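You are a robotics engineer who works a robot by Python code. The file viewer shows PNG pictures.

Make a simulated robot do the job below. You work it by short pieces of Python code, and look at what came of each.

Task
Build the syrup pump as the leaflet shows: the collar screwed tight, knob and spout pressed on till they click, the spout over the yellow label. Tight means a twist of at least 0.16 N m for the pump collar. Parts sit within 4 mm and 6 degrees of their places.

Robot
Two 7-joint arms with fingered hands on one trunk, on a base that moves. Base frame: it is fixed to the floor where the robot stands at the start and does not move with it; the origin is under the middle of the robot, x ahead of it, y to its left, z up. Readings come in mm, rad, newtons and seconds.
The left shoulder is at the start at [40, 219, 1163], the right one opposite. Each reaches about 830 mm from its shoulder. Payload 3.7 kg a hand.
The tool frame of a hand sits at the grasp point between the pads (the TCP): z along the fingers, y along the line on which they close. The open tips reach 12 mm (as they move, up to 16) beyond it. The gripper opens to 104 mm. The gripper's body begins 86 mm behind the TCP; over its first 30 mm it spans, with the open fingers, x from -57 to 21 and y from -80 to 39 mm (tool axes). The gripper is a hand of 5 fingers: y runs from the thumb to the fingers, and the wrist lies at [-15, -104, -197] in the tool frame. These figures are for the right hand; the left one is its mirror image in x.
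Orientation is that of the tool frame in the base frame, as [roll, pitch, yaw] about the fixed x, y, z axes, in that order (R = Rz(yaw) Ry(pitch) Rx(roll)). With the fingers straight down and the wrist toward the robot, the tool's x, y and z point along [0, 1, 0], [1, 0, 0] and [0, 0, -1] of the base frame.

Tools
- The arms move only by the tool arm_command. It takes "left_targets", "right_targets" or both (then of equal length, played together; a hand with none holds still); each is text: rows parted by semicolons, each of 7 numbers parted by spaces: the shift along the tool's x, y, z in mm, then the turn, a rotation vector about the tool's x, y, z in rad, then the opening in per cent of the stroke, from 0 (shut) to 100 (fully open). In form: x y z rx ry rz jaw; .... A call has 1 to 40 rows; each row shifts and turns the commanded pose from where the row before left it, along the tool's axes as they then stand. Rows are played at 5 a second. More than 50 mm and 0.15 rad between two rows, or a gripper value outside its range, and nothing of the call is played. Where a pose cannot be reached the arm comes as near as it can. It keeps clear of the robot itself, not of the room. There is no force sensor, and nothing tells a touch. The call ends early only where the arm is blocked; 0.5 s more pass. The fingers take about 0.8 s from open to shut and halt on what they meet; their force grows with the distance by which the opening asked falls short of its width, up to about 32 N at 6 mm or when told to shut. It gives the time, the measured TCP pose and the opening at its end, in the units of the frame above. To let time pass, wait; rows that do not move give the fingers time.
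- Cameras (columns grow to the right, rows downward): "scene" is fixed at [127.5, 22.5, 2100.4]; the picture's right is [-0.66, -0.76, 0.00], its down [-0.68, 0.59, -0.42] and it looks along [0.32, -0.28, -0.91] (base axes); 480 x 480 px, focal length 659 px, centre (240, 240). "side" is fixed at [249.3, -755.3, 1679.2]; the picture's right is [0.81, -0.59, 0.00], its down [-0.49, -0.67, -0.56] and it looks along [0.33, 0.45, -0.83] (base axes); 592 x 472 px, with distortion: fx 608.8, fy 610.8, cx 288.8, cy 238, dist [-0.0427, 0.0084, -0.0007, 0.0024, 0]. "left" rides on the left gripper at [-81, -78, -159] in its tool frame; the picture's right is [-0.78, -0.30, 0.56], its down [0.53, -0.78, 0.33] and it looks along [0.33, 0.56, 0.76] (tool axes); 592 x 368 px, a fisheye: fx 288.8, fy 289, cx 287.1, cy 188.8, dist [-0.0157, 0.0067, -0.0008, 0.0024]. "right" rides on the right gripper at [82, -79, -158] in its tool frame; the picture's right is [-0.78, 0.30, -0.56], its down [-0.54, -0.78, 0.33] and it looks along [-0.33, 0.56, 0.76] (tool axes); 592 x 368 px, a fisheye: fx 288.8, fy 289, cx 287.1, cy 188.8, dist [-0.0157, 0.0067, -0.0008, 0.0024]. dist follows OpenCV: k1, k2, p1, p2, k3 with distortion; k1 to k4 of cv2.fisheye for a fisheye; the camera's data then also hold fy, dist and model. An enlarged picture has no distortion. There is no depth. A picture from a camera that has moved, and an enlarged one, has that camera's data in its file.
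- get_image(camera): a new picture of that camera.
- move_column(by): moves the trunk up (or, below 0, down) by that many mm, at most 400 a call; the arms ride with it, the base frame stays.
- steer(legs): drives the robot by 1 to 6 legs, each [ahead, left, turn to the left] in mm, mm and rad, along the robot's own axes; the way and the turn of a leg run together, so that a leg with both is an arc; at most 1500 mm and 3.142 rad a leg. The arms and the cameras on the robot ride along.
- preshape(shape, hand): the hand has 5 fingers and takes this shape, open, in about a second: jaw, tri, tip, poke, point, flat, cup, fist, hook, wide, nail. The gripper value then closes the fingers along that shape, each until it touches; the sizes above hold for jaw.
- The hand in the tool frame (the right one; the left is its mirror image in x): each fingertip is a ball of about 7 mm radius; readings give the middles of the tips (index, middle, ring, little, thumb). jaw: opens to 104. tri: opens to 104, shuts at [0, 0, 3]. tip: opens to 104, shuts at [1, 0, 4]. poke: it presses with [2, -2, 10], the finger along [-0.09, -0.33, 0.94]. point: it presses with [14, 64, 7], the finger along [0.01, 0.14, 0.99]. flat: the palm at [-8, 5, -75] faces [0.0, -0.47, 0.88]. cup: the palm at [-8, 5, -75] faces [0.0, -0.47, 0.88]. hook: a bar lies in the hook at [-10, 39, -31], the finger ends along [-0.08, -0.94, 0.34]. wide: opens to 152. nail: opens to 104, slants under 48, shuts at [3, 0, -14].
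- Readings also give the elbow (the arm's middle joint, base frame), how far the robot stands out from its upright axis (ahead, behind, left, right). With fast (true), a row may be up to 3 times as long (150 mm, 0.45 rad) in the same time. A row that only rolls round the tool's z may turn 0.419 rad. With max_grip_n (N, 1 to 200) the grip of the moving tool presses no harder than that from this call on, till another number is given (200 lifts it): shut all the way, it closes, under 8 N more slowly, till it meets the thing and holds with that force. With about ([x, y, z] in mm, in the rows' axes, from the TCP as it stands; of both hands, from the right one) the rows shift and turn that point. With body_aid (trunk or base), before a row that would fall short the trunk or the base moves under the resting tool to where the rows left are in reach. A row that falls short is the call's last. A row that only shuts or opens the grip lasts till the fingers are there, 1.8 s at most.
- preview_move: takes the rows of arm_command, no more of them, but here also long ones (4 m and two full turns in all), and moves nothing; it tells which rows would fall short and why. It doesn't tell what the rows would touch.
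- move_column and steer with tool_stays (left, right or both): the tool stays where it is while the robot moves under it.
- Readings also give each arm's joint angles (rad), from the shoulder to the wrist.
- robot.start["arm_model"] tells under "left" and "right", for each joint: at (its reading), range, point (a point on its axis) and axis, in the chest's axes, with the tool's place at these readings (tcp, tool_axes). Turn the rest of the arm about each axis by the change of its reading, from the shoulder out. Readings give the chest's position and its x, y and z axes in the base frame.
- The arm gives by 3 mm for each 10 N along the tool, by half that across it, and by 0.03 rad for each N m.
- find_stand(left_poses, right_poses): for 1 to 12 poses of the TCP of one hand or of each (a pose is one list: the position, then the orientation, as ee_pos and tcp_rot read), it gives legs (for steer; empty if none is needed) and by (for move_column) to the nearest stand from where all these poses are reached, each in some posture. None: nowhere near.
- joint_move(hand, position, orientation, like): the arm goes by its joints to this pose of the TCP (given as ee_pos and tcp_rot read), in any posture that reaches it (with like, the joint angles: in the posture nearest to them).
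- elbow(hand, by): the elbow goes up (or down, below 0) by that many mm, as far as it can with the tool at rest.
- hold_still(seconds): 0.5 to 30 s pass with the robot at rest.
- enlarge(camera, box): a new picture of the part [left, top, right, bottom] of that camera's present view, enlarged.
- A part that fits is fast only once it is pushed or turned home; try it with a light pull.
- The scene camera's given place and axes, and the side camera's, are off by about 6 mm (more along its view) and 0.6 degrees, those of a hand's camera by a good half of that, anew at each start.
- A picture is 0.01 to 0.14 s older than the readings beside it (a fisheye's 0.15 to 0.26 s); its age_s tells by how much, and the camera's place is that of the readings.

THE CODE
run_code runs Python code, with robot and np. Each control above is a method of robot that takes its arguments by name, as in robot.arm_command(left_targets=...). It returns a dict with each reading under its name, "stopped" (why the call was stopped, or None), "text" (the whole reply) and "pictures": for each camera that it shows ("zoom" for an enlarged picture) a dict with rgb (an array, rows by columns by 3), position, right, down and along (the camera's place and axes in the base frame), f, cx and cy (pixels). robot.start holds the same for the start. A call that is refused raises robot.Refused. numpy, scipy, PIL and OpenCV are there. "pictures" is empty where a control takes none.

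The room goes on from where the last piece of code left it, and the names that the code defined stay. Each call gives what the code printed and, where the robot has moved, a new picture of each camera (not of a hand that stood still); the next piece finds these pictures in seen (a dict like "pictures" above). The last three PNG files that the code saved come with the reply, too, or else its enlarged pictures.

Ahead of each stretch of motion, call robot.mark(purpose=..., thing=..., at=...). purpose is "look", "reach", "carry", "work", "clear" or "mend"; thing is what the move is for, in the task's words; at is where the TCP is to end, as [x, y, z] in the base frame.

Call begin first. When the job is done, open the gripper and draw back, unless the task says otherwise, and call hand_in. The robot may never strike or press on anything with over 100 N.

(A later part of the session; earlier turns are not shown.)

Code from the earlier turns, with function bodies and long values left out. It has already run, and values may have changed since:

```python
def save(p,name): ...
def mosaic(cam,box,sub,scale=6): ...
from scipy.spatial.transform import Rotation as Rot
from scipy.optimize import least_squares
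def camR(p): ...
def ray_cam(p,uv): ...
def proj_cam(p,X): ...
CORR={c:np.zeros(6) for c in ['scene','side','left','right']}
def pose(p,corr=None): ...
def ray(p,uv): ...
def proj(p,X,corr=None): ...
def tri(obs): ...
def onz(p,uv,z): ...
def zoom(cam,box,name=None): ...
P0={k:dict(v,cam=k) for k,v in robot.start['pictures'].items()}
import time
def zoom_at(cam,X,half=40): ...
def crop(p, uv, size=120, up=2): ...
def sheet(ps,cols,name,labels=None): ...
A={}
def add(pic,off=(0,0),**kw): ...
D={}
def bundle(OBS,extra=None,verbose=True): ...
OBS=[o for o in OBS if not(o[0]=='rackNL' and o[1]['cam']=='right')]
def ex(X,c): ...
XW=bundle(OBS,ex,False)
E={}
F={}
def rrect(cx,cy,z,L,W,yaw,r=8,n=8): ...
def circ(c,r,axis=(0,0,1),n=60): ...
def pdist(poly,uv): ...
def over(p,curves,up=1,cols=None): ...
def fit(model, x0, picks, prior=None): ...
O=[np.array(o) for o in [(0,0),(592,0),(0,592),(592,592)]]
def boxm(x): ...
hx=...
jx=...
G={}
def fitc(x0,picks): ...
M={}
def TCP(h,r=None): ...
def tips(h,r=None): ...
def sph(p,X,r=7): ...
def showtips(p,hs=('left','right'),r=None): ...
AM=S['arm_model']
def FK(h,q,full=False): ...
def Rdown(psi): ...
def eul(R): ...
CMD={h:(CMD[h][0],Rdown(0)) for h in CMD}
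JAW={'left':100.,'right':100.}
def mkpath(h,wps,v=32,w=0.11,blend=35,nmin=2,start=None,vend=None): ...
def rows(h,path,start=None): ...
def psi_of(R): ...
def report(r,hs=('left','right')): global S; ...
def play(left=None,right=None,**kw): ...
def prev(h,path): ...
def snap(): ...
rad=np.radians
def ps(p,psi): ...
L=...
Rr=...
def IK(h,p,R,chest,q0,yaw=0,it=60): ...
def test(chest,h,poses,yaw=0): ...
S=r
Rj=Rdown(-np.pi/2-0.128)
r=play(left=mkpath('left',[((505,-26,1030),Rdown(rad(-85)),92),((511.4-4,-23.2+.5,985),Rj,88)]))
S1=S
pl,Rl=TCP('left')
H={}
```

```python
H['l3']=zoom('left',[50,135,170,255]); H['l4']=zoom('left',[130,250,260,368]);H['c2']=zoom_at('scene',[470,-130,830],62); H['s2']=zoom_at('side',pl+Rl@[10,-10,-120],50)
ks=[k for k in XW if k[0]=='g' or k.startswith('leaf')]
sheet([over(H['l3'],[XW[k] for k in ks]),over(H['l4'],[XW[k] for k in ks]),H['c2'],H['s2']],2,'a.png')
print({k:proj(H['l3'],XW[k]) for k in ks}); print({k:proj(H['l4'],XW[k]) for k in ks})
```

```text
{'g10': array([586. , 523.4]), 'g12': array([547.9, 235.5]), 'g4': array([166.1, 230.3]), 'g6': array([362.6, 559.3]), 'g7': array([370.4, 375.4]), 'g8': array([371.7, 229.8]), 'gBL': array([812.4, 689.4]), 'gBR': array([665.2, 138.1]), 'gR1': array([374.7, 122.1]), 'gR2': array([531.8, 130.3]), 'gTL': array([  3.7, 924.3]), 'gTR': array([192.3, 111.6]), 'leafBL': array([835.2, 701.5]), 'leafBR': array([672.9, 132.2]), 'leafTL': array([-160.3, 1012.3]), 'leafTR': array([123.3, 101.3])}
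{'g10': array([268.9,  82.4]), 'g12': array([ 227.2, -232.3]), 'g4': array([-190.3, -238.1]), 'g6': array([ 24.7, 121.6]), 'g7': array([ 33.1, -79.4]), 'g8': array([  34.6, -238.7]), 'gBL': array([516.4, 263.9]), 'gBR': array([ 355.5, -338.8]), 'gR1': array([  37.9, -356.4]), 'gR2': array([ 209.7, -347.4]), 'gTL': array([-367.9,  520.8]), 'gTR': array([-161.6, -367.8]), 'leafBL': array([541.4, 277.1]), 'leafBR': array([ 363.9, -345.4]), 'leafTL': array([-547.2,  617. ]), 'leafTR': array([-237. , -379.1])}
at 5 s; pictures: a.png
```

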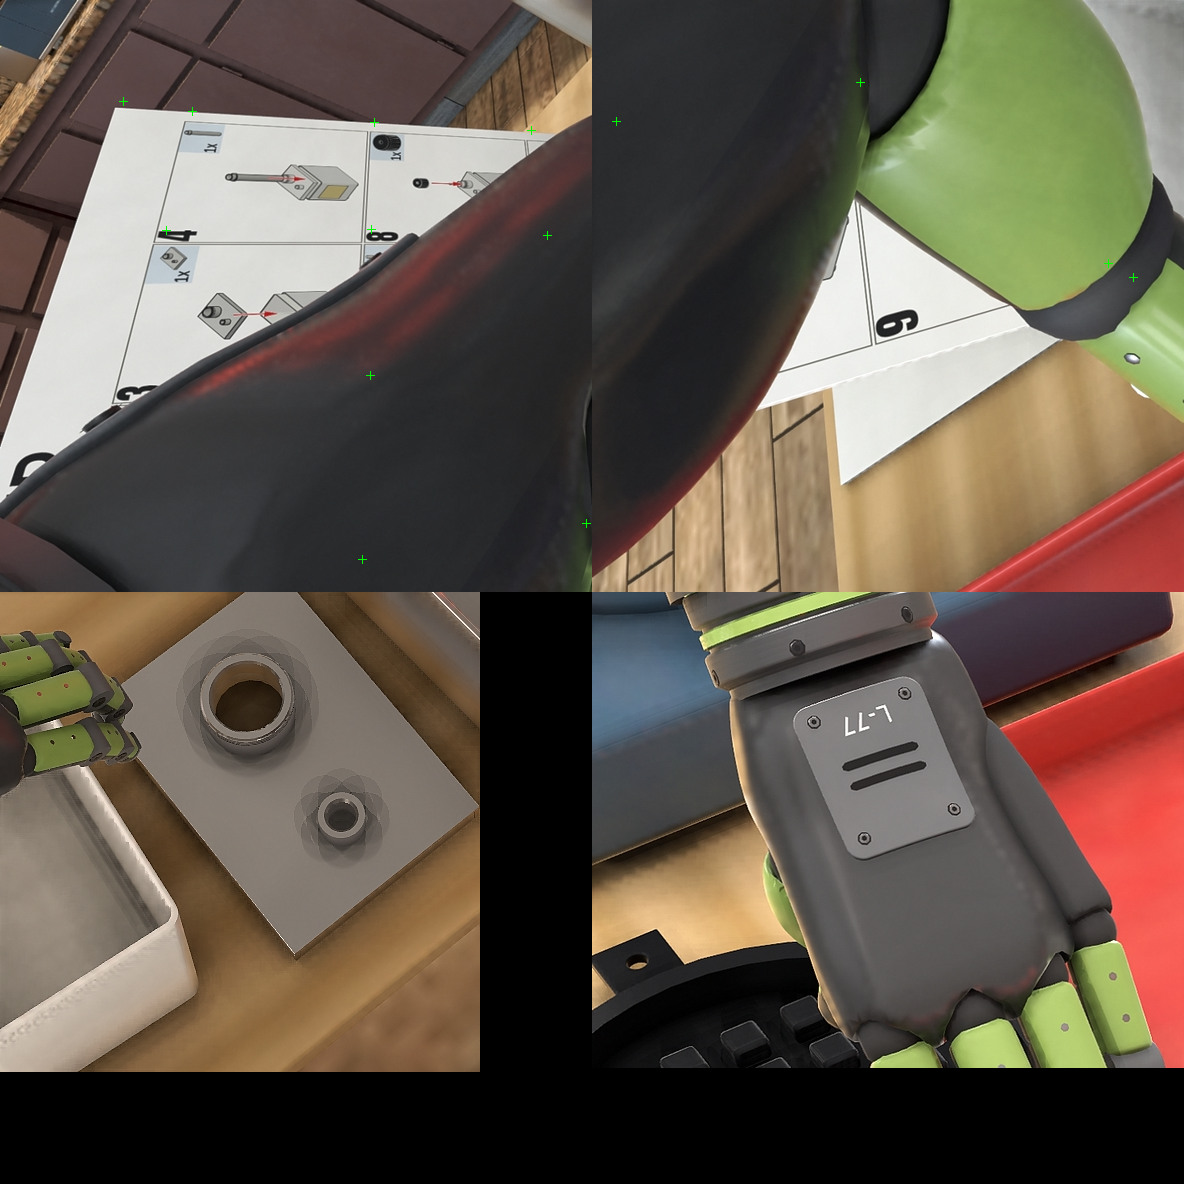

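```python
add(H['l3'],(0,0),leafTR=(115,108),gTR=(185,121),g4=(154,243),g8=(363,243),gR1=(369,132),gR2=(527,141))
add(H['l1'],(0,592),lidNR=(357,687),lidFR=(45,951),lidNL=(540,894))
add(H['c2'],(0,592),lidNL=(294,953),lidNR=(478,806),neck=(248,699),boss=(342,816))
HOBS=[]
def addh(pic,h,r,off,**kw):
    for k,uv in kw.items(): HOBS.append((k,pic,np.array(uv,float)-off,h,TCP(h,r)))
S0=robot.start
addh(H['c'],'left',S1,O[0],wl=(105,181),fl=(186,160),fi=(221,219),wi=(141,242))
addh(H['s2'],'left',S1,O[3],wi=(814,722),wl=(904,693),fl=(954,809),fi=(864,838))
addh(F['scene'],'left',S0,O[0],fl=(313,211),fi=(368,170),wl=(349,250))
addh(G['h_s'],'left',S0,(0,480),wl=(188,517),fl=(270,536),fi=(298,570),wi=(216,551))
addh(G['h_s2'],'right',S0,(592,480),wi=(745,596),fi=(840,589),fl=(883,649),wl=(787,658))
addh(G['h_c'],'right',S0,(0,480),fi=(327,671),fl=(397,614),wi=(419,706))
HP={k:np.array([-10.,-20,-120]) for k in ['wl','fl','fi','wi']}
def hp(x,h): return x*np.array([-1,1,1]) if h=='left' else x
def bundle(extra=ex,verbose=True):
    global XW
    names=sorted({o[0] for o in OBS}); names=[n for n in names if sum(o[0]==n for o in OBS)>1]
    obs=[o for o in OBS if o[0] in names]; hn=list(HP)
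    cams=list(CORR); X0=np.array([XW[n] if n in XW else tri([(p,uv) for n2,p,uv in obs if n2==n])[0] for n in names])
    sig={'scene':[6,6,10,.0105,.0105,.0105],'side':[6,6,10,.0105,.0105,.0105],'left':[3,3,3,.006,.006,.006],'right':[3,3,3,.006,.006,.006]}
    key=lambda p:(p['cam'],)+tuple(np.round(np.array(p['position'])/3))
    gs=sorted({key(o[1]) for o in obs if o[1]['cam'] in('left','right')})
    ng=len(gs); nh=len(hn); Rc={id(o[1]):camR(o[1]) for o in obs+HOBS}
    def pj(p,X,c,Rcor): R=Rc[id(p)]; return proj_cam(p,(X-np.array(p['position'])-R@c[:3])@(R@Rcor))[0]
    def res(x):
        c=x[:24].reshape(4,6); g=x[24:24+6*ng].reshape(-1,6); Hh=x[24+6*ng:24+6*ng+3*nh].reshape(-1,3); X=x[24+6*ng+3*nh:].reshape(-1,3); r=[]
        cc={k:c[i] for i,k in enumerate(cams)}
        for i,k in enumerate(gs): cc[k]=cc[k[0]]+g[i]
        RR={k:Rot.from_rotvec(v[3:]).as_matrix() for k,v in cc.items()}
        for n,p,uv in obs:
            k=key(p) if p['cam'] in('left','right') else p['cam']; r+=list(pj(p,X[names.index(n)],cc[k],RR[k])-uv)
        for n,p,uv,h,(t,R) in HOBS: r+=list((pj(p,t+R@hp(Hh[hn.index(n)],h),cc[p['cam']],RR[p['cam']])-uv)/2)
        for i,k in enumerate(cams): r+=list(c[i]/sig[k])
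        r+=list((g/[.4,.4,.4,.001,.001,.001]).ravel())
        if extra: r+=list(extra(dict(zip(names,X)),cc))
        return np.array(r)
    s=least_squares(res,np.r_[np.concatenate([CORR[k] for k in cams]),np.zeros(6*ng),np.concatenate([HP[k] for k in hn]),X0.ravel()],x_scale='jac',loss='soft_l1',f_scale=1.5,max_nfev=60)
    c=s.x[:24].reshape(4,6)
    for i,k in enumerate(cams): CORR[k]=c[i].copy(); print(k,c[i][:3],np.degrees(c[i][3:]).round(2).tolist())
    for i,k in enumerate(hn): HP[k]=s.x[24+6*ng+3*i:][:3].copy()
    XW=dict(zip(names,s.x[24+6*ng+3*nh:].reshape(-1,3)))
    print('cost',s.cost,HP)
    if verbose:
        for n in names: print(n,XW[n],[(p['cam'][:2],round(float(np.linalg.norm(proj(p,XW[n])-uv)),1)) for n2,p,uv in obs if n2==n])
    print([(n,p['cam'][:2],h[0],round(float(np.linalg.norm(proj(p,t+R@hp(HP[n],h))-uv)),1)) for n,p,uv,h,(t,R) in HOBS])
t=time.time(); bundle(); print(time.time()-t)
```

```text
scene [0.7 9.4 6.4] [0.56, -0.75, -0.29]
side [-1.  -6.  -1.4] [0.15, 0.02, -0.18]
left [ 1.4 -3.9  2.4] [-0.25, -0.04, -0.1]
right [ 5.6 -2.8  1.4] [0.19, 0.17, 0.02]
cost 106.89640142885727 {'wl': array([ -25.9,  -25.4, -136.1]), 'fl': array([ -25.9,   -0.4, -117.8]), 'fi': array([  -1.7,   -0.5, -118. ]), 'wi': array([  -1.5,  -25.3, -136.3])}
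ball [ 563.8 -455.2  829.3] [('sc', 0.7), ('si', 0.6), ('ri', 0.5)]
boss [ 447.5 -175.2  831.5] [('ri', 1.0), ('le', 3.3), ('sc', 1.1)]
g10 [ 759.9 -164.4  890.6] [('sc', 1.8), ('si', 1.9), ('ri', 1.0), ('le', 2.2)]
g12 [ 757.6 -364.7  888.1] [('si', 0.4), ('ri', 1.5), ('le', 0.8)]
g4 [ 844.7 -368.4 1041.7] [('sc', 3.2), ('ri', 5.6), ('le', 4.0)]
g6 [ 802.3 -164.8  967.4] [('sc', 4.3), ('si', 1.0), ('ri', 2.9), ('le', 1.7)]
g7 [ 802.7 -265.8  965.2] [('ri', 1.3), ('si', 1.2), ('le', 1.7)]
g8 [ 800.2 -366.7  966.7] [('sc', 1.2), ('si', 1.9), ('ri', 4.2), ('le', 4.7), ('le', 3.9)]
gBL [723.  -62.2 813.1] [('sc', 3.3), ('si', 1.1), ('ri', 1.5), ('le', 4.9)]
gBR [ 711.1 -464.9  813.1] [('si', 0.4), ('le', 1.1)]
gR1 [ 798.7 -465.6  966.4] [('sc', 1.6), ('si', 1.1), ('ri', 1.7), ('le', 1.8)]
gR2 [ 754.8 -465.5  889.2] [('sc', 0.7), ('si', 2.0), ('le', 2.5), ('le', 2.4)]
gTL [ 850.3  -64.9 1042.1] [('sc', 2.0), ('si', 0.8), ('le', 1.1)]
gTR [ 842.3 -467.6 1042. ] [('sc', 0.9), ('si', 0.4), ('ri', 0.7), ('le', 2.1)]
labBL [ 407.5 -281.3  839.4] [('sc', 0.2), ('ri', 0.4)]
labTL [ 407.7 -281.2  915.6] [('sc', 1.3), ('ri', 1.0)]
labTR [ 411.5 -370.7  915.6] [('sc', 1.4), ('ri', 0.8)]
leafBL [717.  -53.4 807.6] [('sc', 0.4), ('si', 1.3), ('ri', 0.6), ('le', 3.1)]
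leafBR [ 707.3 -471.8  807.6] [('sc', 1.1), ('le', 1.4), ('le', 1.2)]
leafTL [ 868.2  -55.9 1067.9] [('sc', 0.7), ('le', 1.2)]
leafTR [ 858.6 -476.4 1068. ] [('le', 1.5), ('sc', 1.0), ('si', 0.1), ('ri', 1.0), ('le', 1.5)]
lidFL [ 582.6 -116.7  815.9] [('ri', 0.8), ('si', 0.8), ('ri', 0.1), ('le', 1.3)]
lidFR [ 580.3 -239.3  816. ] [('sc', 1.3), ('le', 1.5), ('le', 3.1)]
lidNL [ 412.1 -113.5  815.8] [('si', 0.2), ('ri', 0.8), ('le', 1.3), ('le', 4.1), ('sc', 1.4)]
lidNR [ 409.5 -234.8  816. ] [('sc', 0.9), ('ri', 0.1), ('le', 1.8), ('le', 0.9), ('sc', 0.5)]
neck [ 525.2 -177.   842.6] [('sc', 0.7), ('si', 1.4), ('ri', 1.7), ('le', 2.1), ('sc', 3.2)]
rackFL [ 689.7 -428.8  822.6] [('sc', 0.1), ('ri', 0.7), ('le', 0.2), ('le', 2.2)]
tabL [ 550.1 -440.1  807.5] [('sc', 0.2), ('si', 1.2), ('ri', 3.1)]
tabR [ 548.6 -469.2  807.6] [('sc', 0.2), ('si', 0.8), ('ri', 1.2)]
[('wl', 'sc', 'l', 1.0), ('fl', 'sc', 'l', 1.5), ('fi', 'sc', 'l', 1.7), ('wi', 'sc', 'l', 1.5), ('wi', 'si', 'l', 1.4), ('wl', 'si', 'l', 1.4), ('fl', 'si', 'l', 1.3), ('fi', 'si', 'l', 0.9), ('fl', 'sc', 'l', 1.0), ('fi', 'sc', 'l', 1.4), ('wl', 'sc', 'l', 1.0), ('wl', 'si', 'l', 2.9), ('fl', 'si', 'l', 1.4), ('fi', 'si', 'l', 0.7), ('wi', 'si', 'l', 1.3), ('wi', 'si', 'r', 1.6), ('fi', 'si', 'r', 1.5), ('fl', 'si', 'r', 1.4), ('wl', 'si', 'r', 0.4), ('fi', 'sc', 'r', 1.3), ('fl', 'sc', 'r', 0.6), ('wi', 'sc', 'r', 1.2)]
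19.100095748901367
at 5 s; pictures: none, as the robot has not moved
```

```python
SPEC={}
def fit(model,x0,picks,prior=None,quiet=False):
    def res(x):
        cs=model(x); r=[]
        for p,ci,uvs,off in picks:
            poly=proj(p,cs[ci])
            for uv in uvs: r.append(pdist(poly,np.array(uv,float)-off))
        if prior: r+=list(prior(x))
        return np.array(r)
    s=least_squares(res,x0,loss='soft_l1',x_scale='jac')
    if not quiet: print('fit',s.x.round(3).tolist(),'res',res(s.x))
    return s.x
cm=lambda x:[circ(x[:3],x[3])]
def spc(n,picks): SPEC[n]=(cm,[(p,0,u,o) for p,u,o in picks],None)
M['housing']=hx; M['jar']=jx
SPEC['housing']=(boxm,[(E['scene'],0,[(204,24),(40,166),(429,236),(262,386),(120,85),(316,125)],O[0]),
 (E['side'],0,[(918,18),(1067,160),(793,350),(790,92),(990,78)],O[1]),
 (E['right'],0,[(333,687),(543,841),(399,1091),(118,932),(440,761),(222,808)],O[2]),
 (E['left'],0,[(874,959),(1071,1041),(776,1034),(897,1135)],O[3]),
 (E['side'],1,[(816,466),(940,388),(1058,305)],O[1]),(E['right'],1,[(328,1168),(215,1118),(108,1065)],O[2])],lambda x:[(x[7]-8)/2])
SPEC['jar']=(boxm,[(F['scene'],0,[(240,56),(37,183),(138,111),(110,318),(178,436)],O[0]),
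 (F['side'],0,[(958,25),(1055,157),(746,280),(662,140),(810,78)],O[1]),
 (F['right'],0,[(87,932),(315,919),(416,1009),(254,1050),(200,924)],O[2]),
 (F['left'],0,[(855,628),(989,1014),(720,1124),(678,950),(790,664)],O[3]),
 (H['l1'],0,[(425,823),(200,966),(520,940),(10,1100)],O[2]),
 (F['side'],1,[(812,465),(940,414),(1072,357)],O[1]),(F['left'],1,[(1110,1060),(1010,1102),(1058,905)],O[3])],lambda x:[(x[7]-8)/2])
spc('cyl_top',[(G['cyl_c'],[(151,151),(255,151),(203,104),(203,198)],O[0]),(G['cyl_s'],[(839,138),(995,143),(917,78),(916,204)],O[1]),(G['cyl_r'],[(330,682),(411,768),(380,807),(299,716)],O[2])])
spc('cyl_fl',[(G['cyl_c'],[(135,172),(271,172),(203,228)],O[0]),(G['cyl_s'],[(811,172),(1005,182),(908,255)],O[1]),(G['cyl_r'],[(250,730),(355,854),(290,815)],O[2])])
spc('cyl_hole',[(G['cyl_c'],[(147,395),(246,395),(196,435)],O[0]),(A['side'],[(962,140),(1103,150),(1033,199)],O[1]),(A['right'],[(266,775),(325,832),(285,815)],O[2])])
spc('spr_top',[(G['cyl_c'],[(302,165),(371,165),(336,136),(336,198)],O[0]),(G['cyl_s'],[(984,470),(1030,431),(1082,470)],O[1]),(G['cyl_r'],[(350,985),(401,1040),(385,1067),(332,1010)],O[2])])
spc('spr_hole',[(G['cyl_c'],[(289,306),(360,306),(324,335)],O[0]),(G['sp_s'],[(652,617),(705,664),(756,625)],O[3]),(A['right'],[(407,885),(440,920),(420,912)],O[2])])
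spc('pis_top',[(G['cyl_c'],[(440,122),(473,122),(456,107)],O[0]),(G['sp_s'],[(881,670),(928,673),(905,649),(903,694)],O[3])])
spc('pis_head',[(G['sp_c'],[(123,286),(191,286),(156,316)],O[0]),(G['sp_s'],[(802,772),(907,777),(853,822),(840,726)],O[3])])
spc('spout_fl',[(G['sp_c'],[(236,187),(296,187),(266,212)],O[0]),(G['sp_s'],[(985,935),(1072,933),(1028,971)],O[3])])
spc('knob_top',[(G['kn_s'],[(800,226),(949,226),(875,152),(875,301)],O[1]),(G['kn_c'],[(193,830),(297,830),(243,784),(243,877)],O[2]),(G['kn_r'],[(848,872),(974,872),(908,802),(912,942)],O[3])])
spc('knob_bot',[(G['kn_s'],[(800,252),(875,324),(949,252)],O[1]),(G['kn_c'],[(187,850),(240,898)],O[2]),(G['kn_r'],[(819,882),(880,951)],O[3])])
spc('col_top',[(G['co_c'],[(126,232),(287,232),(208,161),(205,304)],O[0]),(G['co_s'],[(791,190),(992,190),(890,109),(892,269)],O[1])])
spc('col_hole',[(G['co_c'],[(187,231),(225,231),(206,214),(206,249)],O[0]),(G['co_s'],[(868,188),(916,188),(892,169),(892,208)],O[1])])
spc('neck',[(D['left'],[(715,794),(830,794),(772,746),(772,842)],O[3]),(D['right'],[(297,796),(391,802),(342,767),(345,830)],O[2]),(D['side'],[(924,215),(993,159),(1063,212)],O[1]),(H['c2'],[(201,699),(295,699),(248,653),(248,743)],O[2])])
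spc('boss',[(D['left'],[(839,941),(905,941),(872,913),(872,970)],O[3]),(D['right'],[(219,886),(275,890),(246,867),(247,908)],O[2]),(H['c2'],[(318,816),(366,816),(342,792)],O[2])])
def refit(keys=None):
    for k in keys or SPEC:
        m,p,pr=SPEC[k]; M[k]=fit(m,M[k],p,pr,True); print(k,M[k].round(3).tolist() if len(M[k])>4 else M[k])
refit()
jx=M['jar']
sheet([showtips(H['c'],['left']),showtips(H['s'],['left']),over(H['l1'],boxm(jx)[:1]+[XW[k] for k in ['lidFL','lidFR','lidNL','lidNR']]+[circ(M[k][:3],M[k][3]) for k in ['neck','boss']]),showtips(over(H['l2'],boxm(jx)[:1]),['left'])],2,'a.png')
sheet([showtips(G[k],r=S0) for k in ['h_r','h_l']],2,'b.png')
```

```text
housing [495.843, -321.767, 941.847, 173.032, 122.463, 0.037, 807.399, 7.525]
jar [513.827, -25.723, 952.049, 161.572, 110.952, -0.12, 809.982, 7.96]
cyl_top [ 648.9 -459.8  985.3   17.7]
cyl_fl [ 648.8 -459.7  972.1   22.6]
cyl_hole [ 649.5 -459.8  822.6   18.7]
spr_top [ 645.7 -519.8  917.4   12.2]
spr_hole [ 646.1 -520.2  821.7   13.4]
pis_top [ 643.4 -577.3  891.     5.8]
pis_head [ 642.9 -577.3  832.1   13. ]
spout_fl [ 644.6 -633.2  841.5   10.8]
knob_top [ 413.2 -517.9  820.8   18. ]
knob_bot [ 413.2 -517.8  803.    18.2]
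col_top [ 660.8 -291.1  831.4   28.5]
col_hole [ 661.1 -291.1  831.1    6.8]
neck [ 525.5 -177.5  842.7   24.3]
boss [ 447.6 -175.4  833.    12.3]
at 5 s; pictures: a.png, b.png
```

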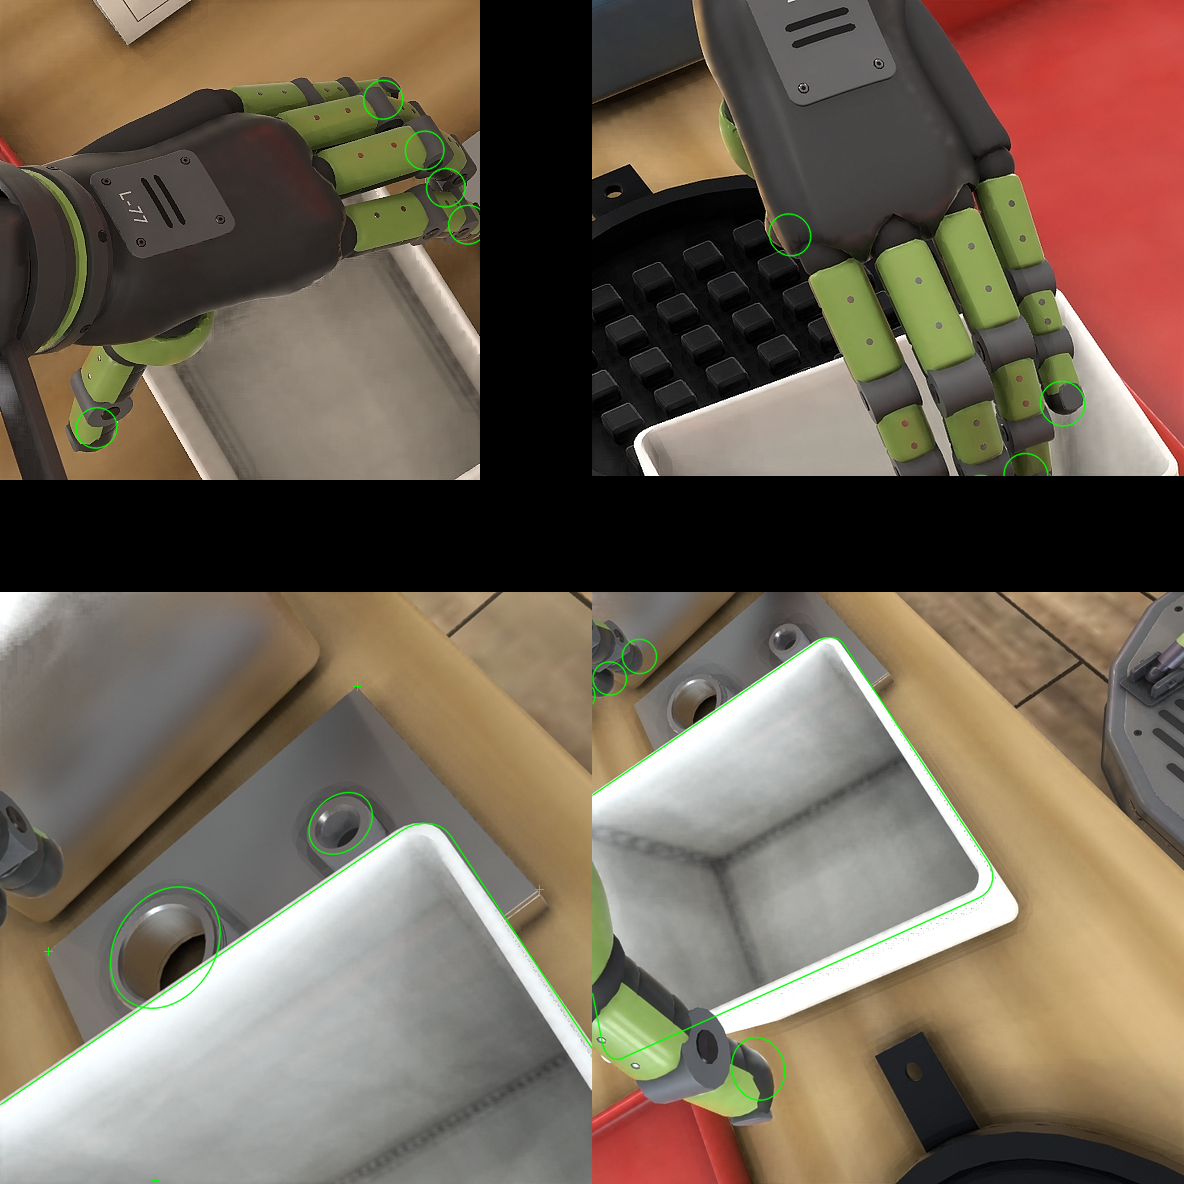

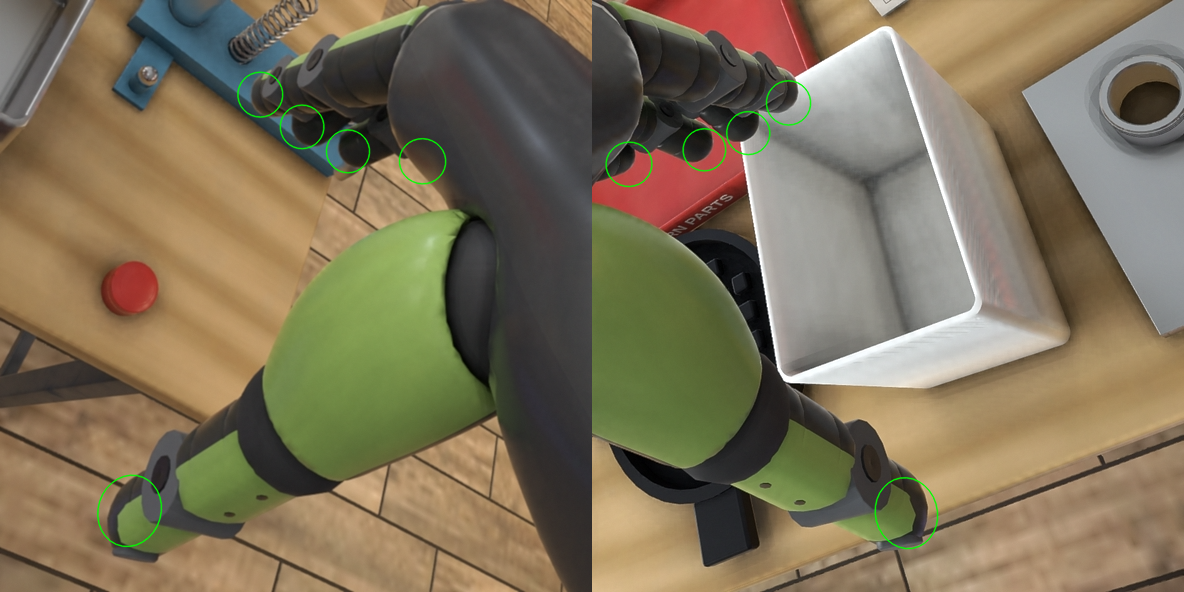

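```python
Rj=Rdown(-np.pi/2-0.122)
pj=np.array([513.8,-25.7,942.5])-3*Rj[:,0]
robot.mark(purpose='reach',thing='jar',at=pj.tolist())
pa=mkpath('left',[(pj,Rj,84)],v=16)
pa+= [(pj,Rj,j) for j in (78,72,66,66)]
r=play(left=pa,max_grip_n=22); print(r['left_fingertips'])
snap(); S2=S
a=zoom('left',[180,100,460,368]); b=zoom_at('side',pj,60); c=zoom_at('scene',pj,60)
sheet([showtips(over(p,boxm(jx)[:1]),['left']) for p in (a,b,c)],2,'a.png')
```

```text
left t=9.2 p=[511.1 -24.7 945.3] psi=-97.0 err=[0.3 0.6 2.8] rerr(deg)=[0.27, 0.02, -0.06] grip=101.1 q=[1.36, 0.3, -1.27, 1.25, 1.76, -1.27, -0.83] elbow=[343.3, 292.6, 1102.6]
[[-5.2, 63.4, -0.2], [10.8, 61.7, 1.9], [26.7, 61.3, -1.1], [43.0, 56.7, -19.0], [-0.4, -58.9, 0.9]]
at 9 s; pictures: scene, left, side, a.png
```

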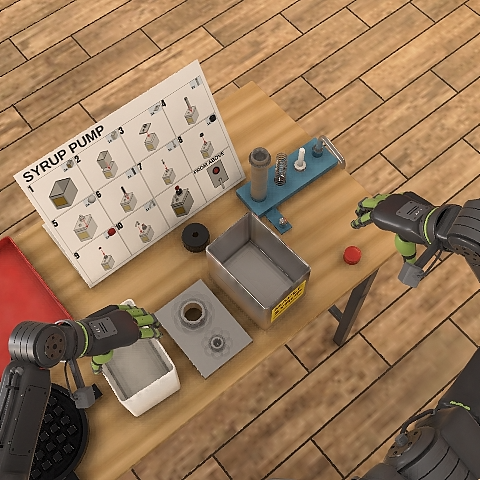

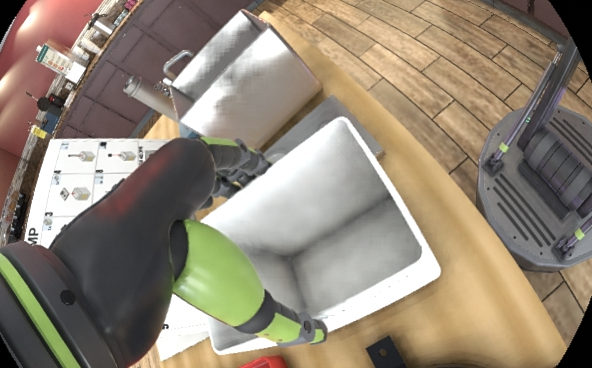

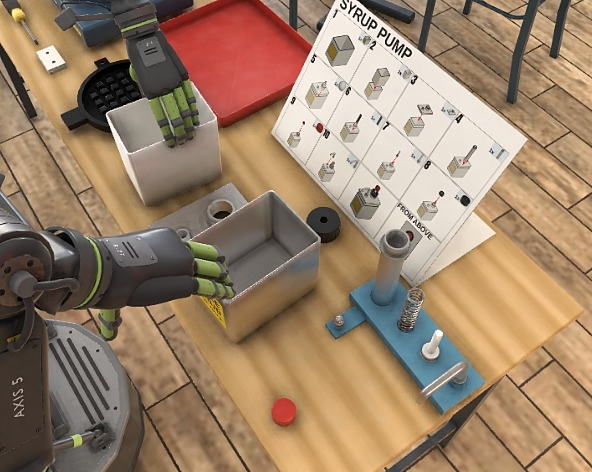

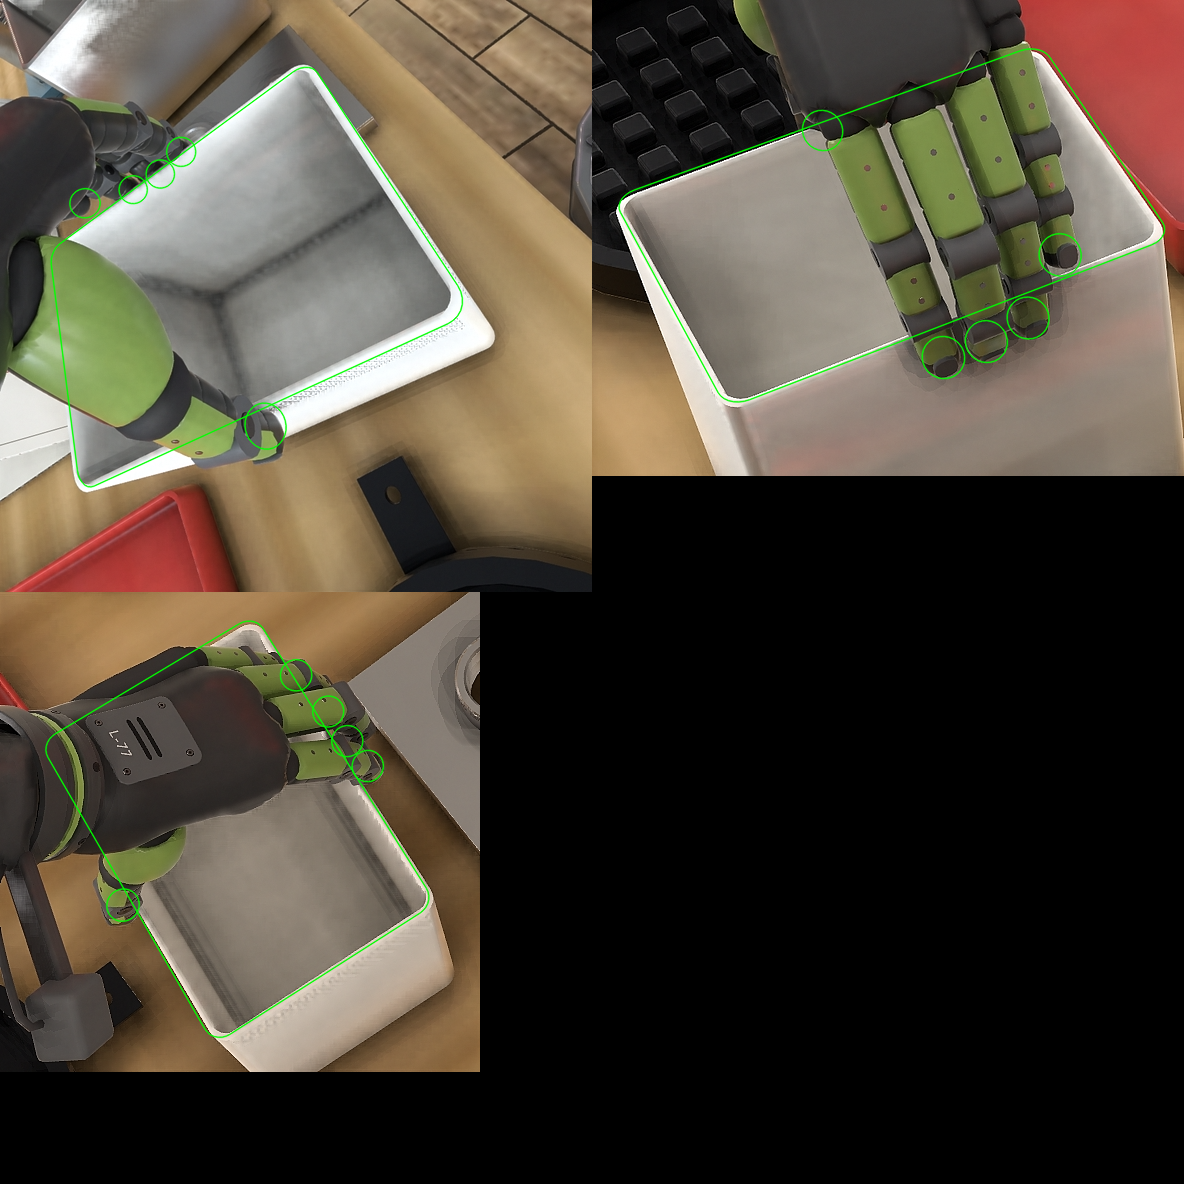

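```python
robot.mark(purpose='carry',thing='jar',at=[493,-322,950])
Rh=Rdown(-np.pi/2+0.037)
pa=[(pj,Rj,62)]; JAW['left']=62
pa+=mkpath('left',[(pj+[0,0,30],Rj),(pj+[-30,-5,165],Rh)],v=26)
r=play(left=pa); print(r['left_fingertips'])
```

```text
left t=11.6 p=[ 480.   -29.  1108.4] psi=-88.0 err=[-0.8  1.3  0.9] rerr(deg)=[-0.03, -0.06, -0.11] grip=102.5 q=[1.64, 0.33, -1.19, 1.4, 1.84, -1.39, -0.42] elbow=[345.8, 304.0, 1189.2]
[[-6.5, 62.0, 0.5], [9.2, 61.9, 1.7], [26.7, 61.3, -1.1], [43.0, 56.7, -19.0], [2.2, -59.6, 0.6]]
at 12 s; pictures: scene, left, side
```

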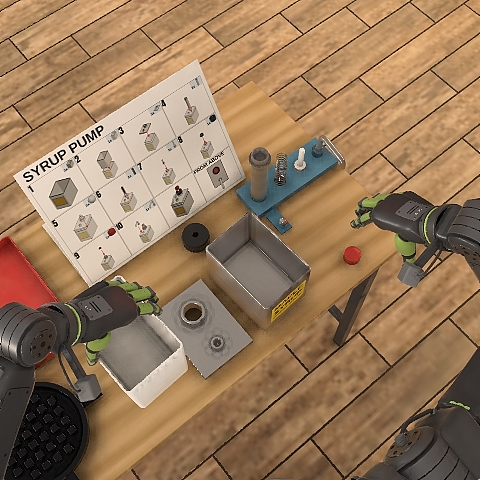

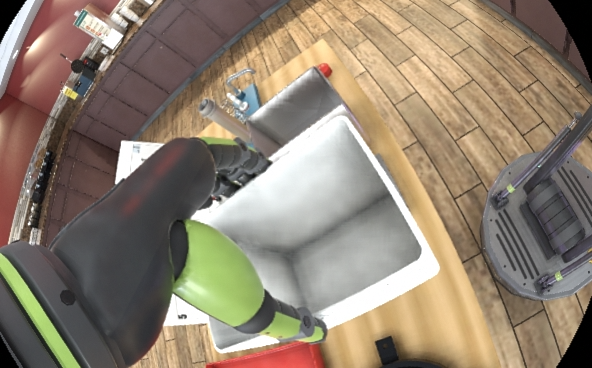

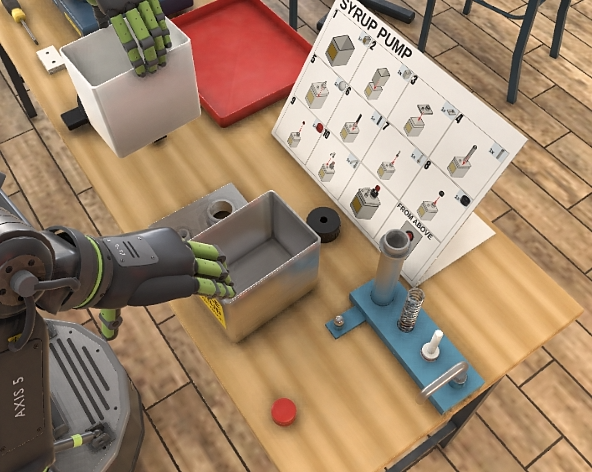

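```python
for uv in [(360,50),(410,115),(447,170),(440,230),(188,290)]: print(uv,onz(P0['right'],uv,0))
for uv in [(340,345),(479,200),(479,330),(400,330)]: print(uv,onz(P0['scene'],uv,0))
print('table corner',onz(P0['side'],(583,312),804),onz(P0['right'],(270,300),804))
print(S['stands out'])
```

```text
(360, 50) [ 3442.9 -1159.1     0. ]
(410, 115) [ 3121.3 -2076.8     0. ]
(447, 170) [ 2878.6 -2921.8     0. ]
(440, 230) [ 1863.9 -2693.7     0. ]
(188, 290) [ 421.  -646.7    0. ]
(340, 345) [ 395.5 -607.7    0. ]
(479, 200) [  457.8 -1363.4     0. ]
(479, 330) [ 135.6 -989.9    0. ]
(400, 330) [ 304.  -793.1    0. ]
table corner [ 903.  -668.9  804. ] [ 362.8 -617.6  804. ]
[543.0, 343.0, 379.0, 592.0]
at 12 s; pictures: none, as the robot has not moved
```

```python
before={h:TCP(h) for h in CMD}; b0=S['robot x, y, heading']
r=robot.steer(legs=[[80,-292,0]]); print(r['text'])
S=r
for h in CMD:
    p,R=TCP(h); print(h,p-before[h][0],np.degrees(Rot.from_matrix(R@before[h][1].T).as_rotvec()).round(2).tolist())
```

```text
time_s: 14.4
left_ee_pos: [561.4, -322.1, 1109.6]
left_tcp_rot: [-3.139, 0.001, 0.04]
left_grip_width: 102.3
left_shape: wide
left_fingertips: [[-6.5, 62.0, 0.5], [11.1, 62.0, 2.4], [26.7, 61.3, -1.1], [43.0, 56.7, -19.0], [-0.2, -58.9, 1.2]]
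left_joint angles: [1.637, 0.333, -1.19, 1.403, 1.84, -1.389, -0.424]
left_elbow: [426.0, 15.1, 1194.8]
right_ee_pos: [404.4, -724.7, 1125.3]
right_tcp_rot: [-3.139, -0.005, 1.577]
right_grip_width: 103.6
right_shape: jaw
right_fingertips: [[7.0, 58.5, 2.9], [-11.0, 58.3, 3.7], [-28.5, 58.9, 1.0], [-42.7, 56.6, -19.2], [-0.2, -59.6, 3.0]]
right_joint angles: [0.29, 1.213, 0.696, 2.142, 1.442, -2.012, 0.358]
right_elbow: [168.2, -813.8, 1074.5]
trunk travel left (down, up): [-401.0, 70.0]
robot x, y, heading: [81.4, -293.0, 0.0]
stands out: [543.0, 343.0, 378.0, 592.0]
chest position: [83.4, -294.3, 1163.2]
chest axes: [[1.0, 0.004, -0.002], [-0.004, 1.0, 0.0022], [0.002, -0.0022, 1.0]]
left [  81.4 -293.1    1.2] [0.18, 0.12, 0.29]
right [  84.  -291.7   -0.1] [0.29, 0.06, 0.4]
at 14 s; pictures: scene, right, left, side
```

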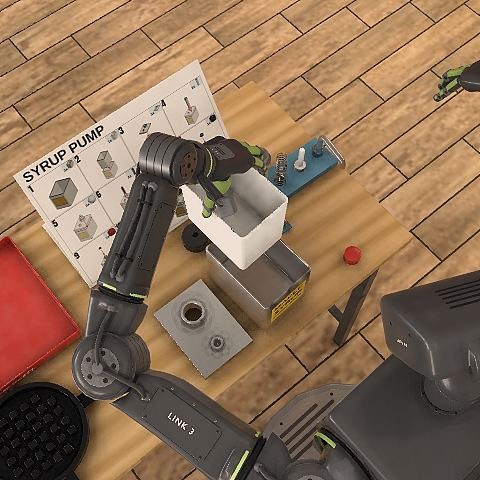

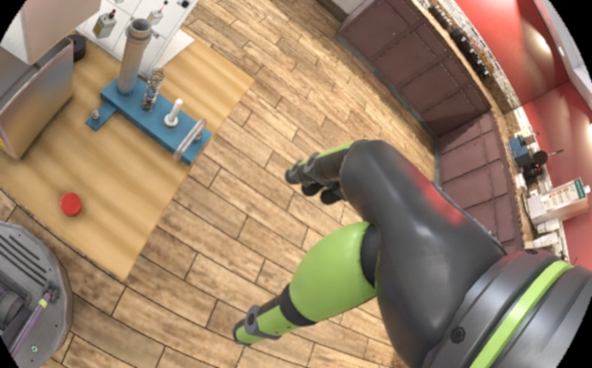

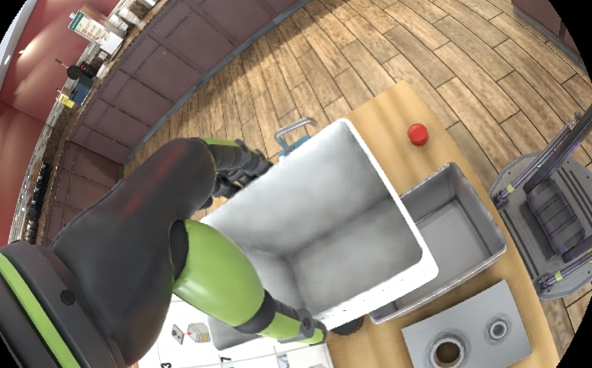

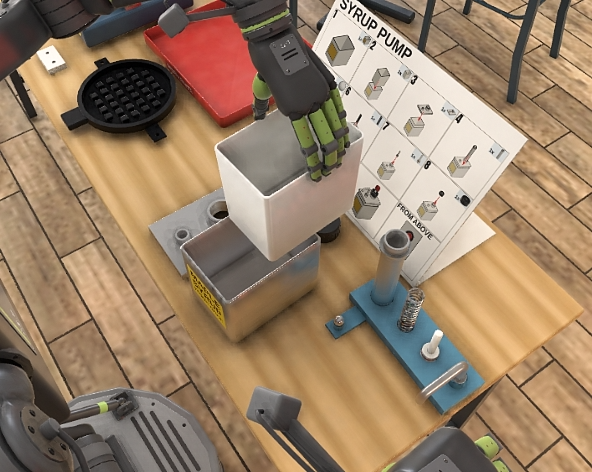

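```python
Rz=lambda a: Rot.from_euler('z',a).as_matrix()
for h in CMD: CMD[h]=(TCP(h)[0]-[0,0,0.8],Rz(0.005)@CMD[h][1])
snap(); S3=S
pl,Rl=TCP('left')
I={}
I['c']=zoom('scene',[175,140,315,280]); I['s']=zoom('side',[190,100,390,270]); I['l']=zoom('left',[320,60,560,368]); I['r']=zoom('right',[0,0,150,150])
sheet([I[k] for k in ['c','s','l','r']],2,'a.png')
I['s2']=zoom('side',[240,20,340,100]); I['r2']=zoom('right',[70,50,220,190]); I['c2']=zoom('scene',[195,125,275,205]); I['l2']=zoom('left',[390,260,545,368])
sheet([I[k] for k in ['c2','s2','l2','r2']],2,'b.png')
```

```text
at 14 s; pictures: a.png, b.png
```

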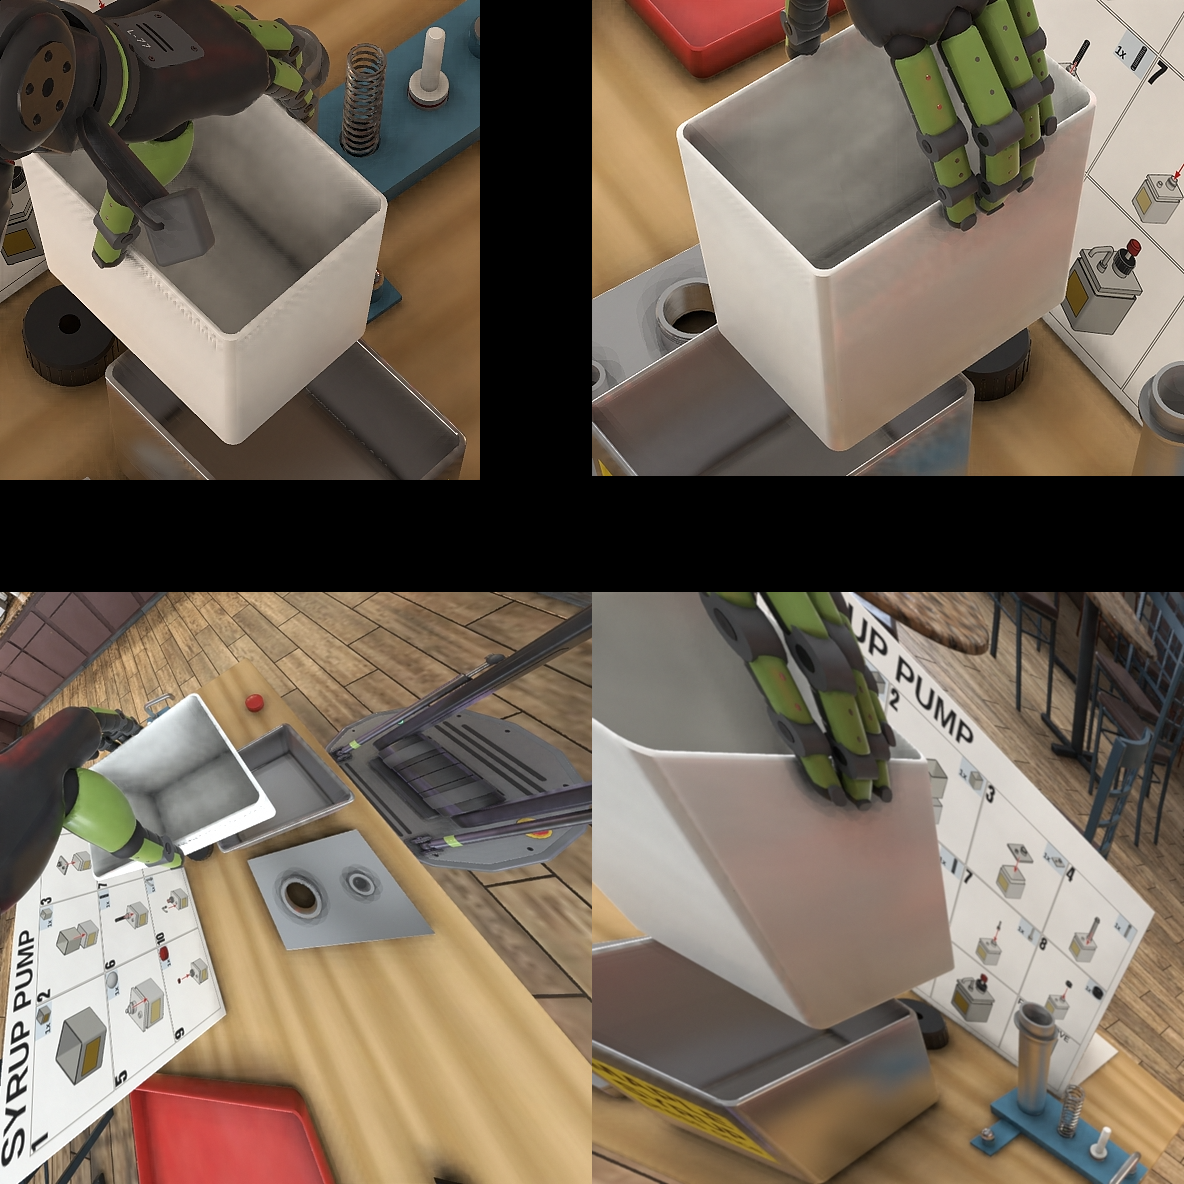

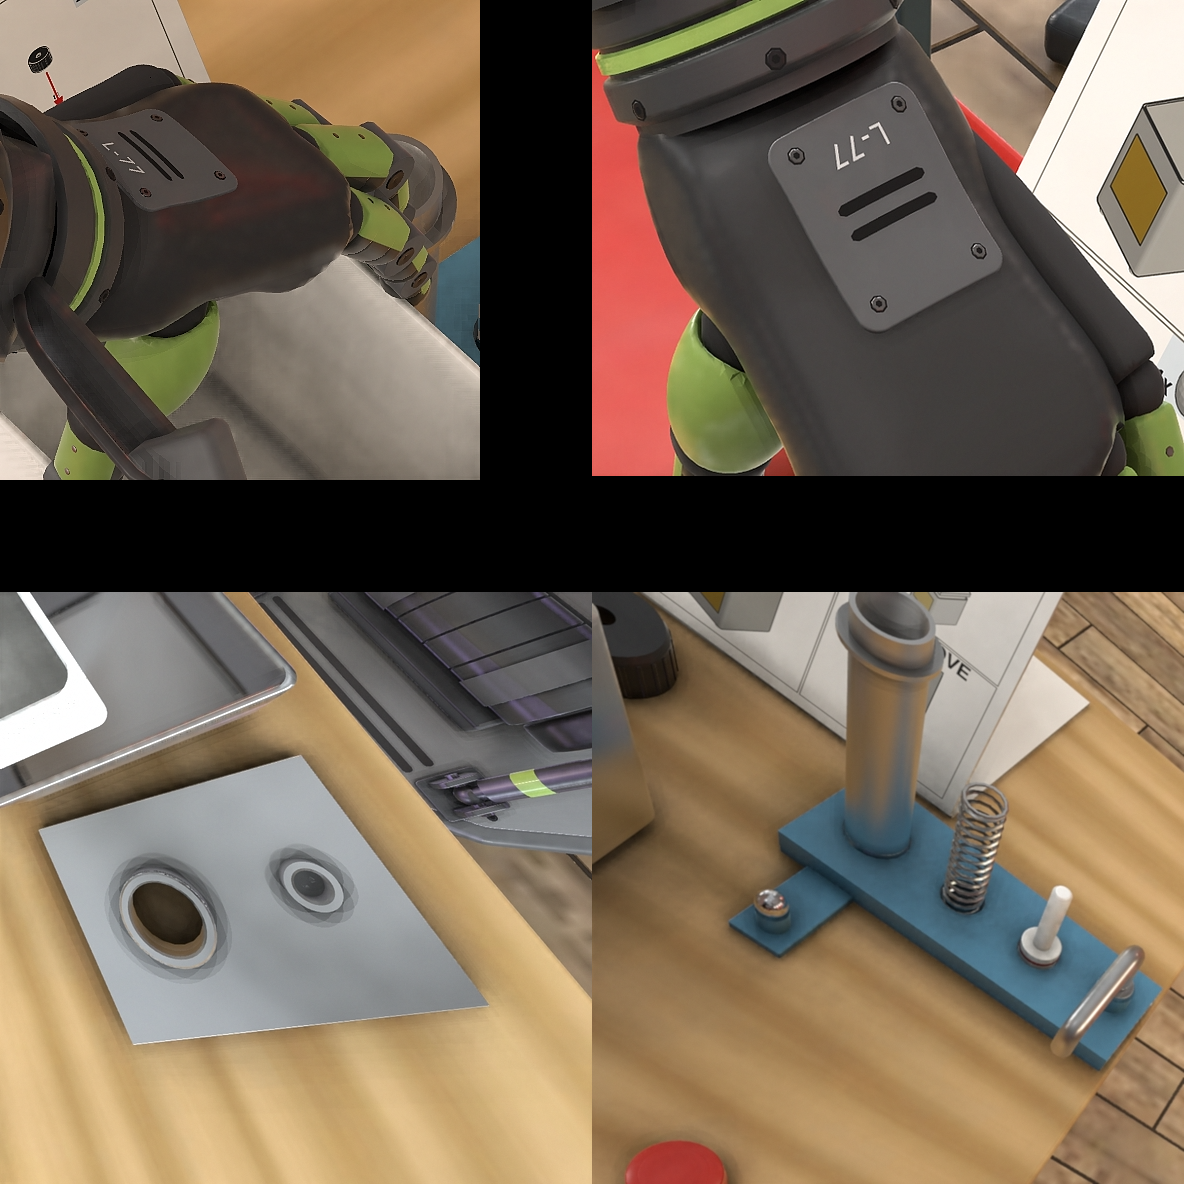

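```python
n0=len(OBS); h0=len(HOBS)
add(I['l2'],(0,592),lidFR=(39,829),lidNR=(301,755),lidNL=(490,1005),lidFL=(133,1044))
add(I['l'],(0,592),leafBL=(226,1011),g10=(160,937),g6=(105,960))
add(I['r2'],(592,592),ball=(770,903),tabL=(729,918),tabR=(779,953),leafBR=(951,812),gBR=(950,788),gR2=(1000,684),rackNR=(1104,1058))
add(I['r'],(592,592),leafTR=(1155,913))
OBS=[o for o in OBS if not(o[0]=='g6' and o[1] is I['l']) and not (o[0]=='g10' and o[1] is I['l'])]
addh(I['c2'],'left',S3,O[0],wl=(84,132),fl=(157,118),fi=(220,175),wi=(145,192))
addh(I['s2'],'left',S3,O[1],wi=(796,156),wl=(898,104),fl=(978,251),fi=(878,304))
for n,p,uv in OBS[n0:]:
    if n in XW: print(n,p['cam'],proj(p,XW[n])-uv, round(np.linalg.norm(XW[n]-p['position'])/p['f'],2))
for n,p,uv,h,(t,R) in HOBS[h0:]: print(n,p['cam'],proj(p,t+R@hp(HP[n],h))-uv,round(np.linalg.norm(t-p['position'])/p['f'],2))
def body(x,curves):
    R=Rot.from_rotvec(x[3:6]).as_matrix(); return [c@R.T+x[:3] for c in curves]
JARC=[rrect(0,0,0,161,110.3,0,7.5),rrect(0,0,-145,157,106,0,8)]
def jarm(x): return body(x,[rrect(0,0,0,x[6],x[7],0,7.5),rrect(0,0,-x[8],x[9],x[9]-x[6]+x[7],0,7.5)])
xj=fit(jarm,[564,-322,1116,0,0,0.04,161,110,145,158],[
(I['c'],0,[(387,204),(330,146),(230,342),(24,170)],O[0]),(I['c'],1,[(232,445),(300,391),(150,372),(364,331)],O[0]),
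(I['s'],0,[(677,133),(822,277),(1096,103),(760,78)],O[1]),(I['s'],1,[(838,451),(960,377),(780,398),(1060,305)],O[1]),
(I['r'],0,[(650,756),(926,762)],O[3]),(I['r'],1,[(820,1029),(900,994),(720,985)],O[3])],lambda x:[(x[6]-161.3)/.3,(x[7]-110.5)/.3,(x[8]-146)/2])
sheet([over(I[k],jarm(xj)+boxm(M['housing'])[:1]) for k in ['c','s','l','r']],2,'a.png')
```

```text
lidFR left [-4.  -5.5] 0.94
lidNR left [-7.9 -5.3] 0.93
lidNL left [-13.3 -10.5] 0.97
lidFL left [-2.9 -7.5] 0.98
leafBL left [-1.  -2.1] 2.7
ball right [6.7 2.6] 0.76
tabL right [5.5 6.4] 0.79
tabR right [5.2 3.7] 0.77
leafBR right [0.1 6.1] 0.88
gBR right [-3.9 15.5] 0.88
gR2 right [1.2 8.6] 0.85
leafTR right [1.5 3.5] 2.02
wl scene [ 0.8 -2.3] 0.29
fl scene [ 3.5 -4. ] 0.29
fi scene [ 3.  -3.5] 0.29
wi scene [ 4.5 -3.6] 0.29
wi side [1.6 1.9] 0.22
wl side [1.3 2.3] 0.22
fl side [2.2 2. ] 0.22
fi side [1.9 0.9] 0.22
fit [566.247, -320.883, 1112.85, -0.03, -0.002, 0.078, 161.35, 113.198, 145.065, 155.503] res [ 2.6  0.1 -0.1  5.5 -0.1 -0.6  0.6 -0.4 -0.2  4.2  1.2  0.7 -1.5  1.   1.   0.9 -2.2  0.  -1.3 -6.   7.3  0.2  9.  -0.5]
at 14 s; pictures: a.png
```

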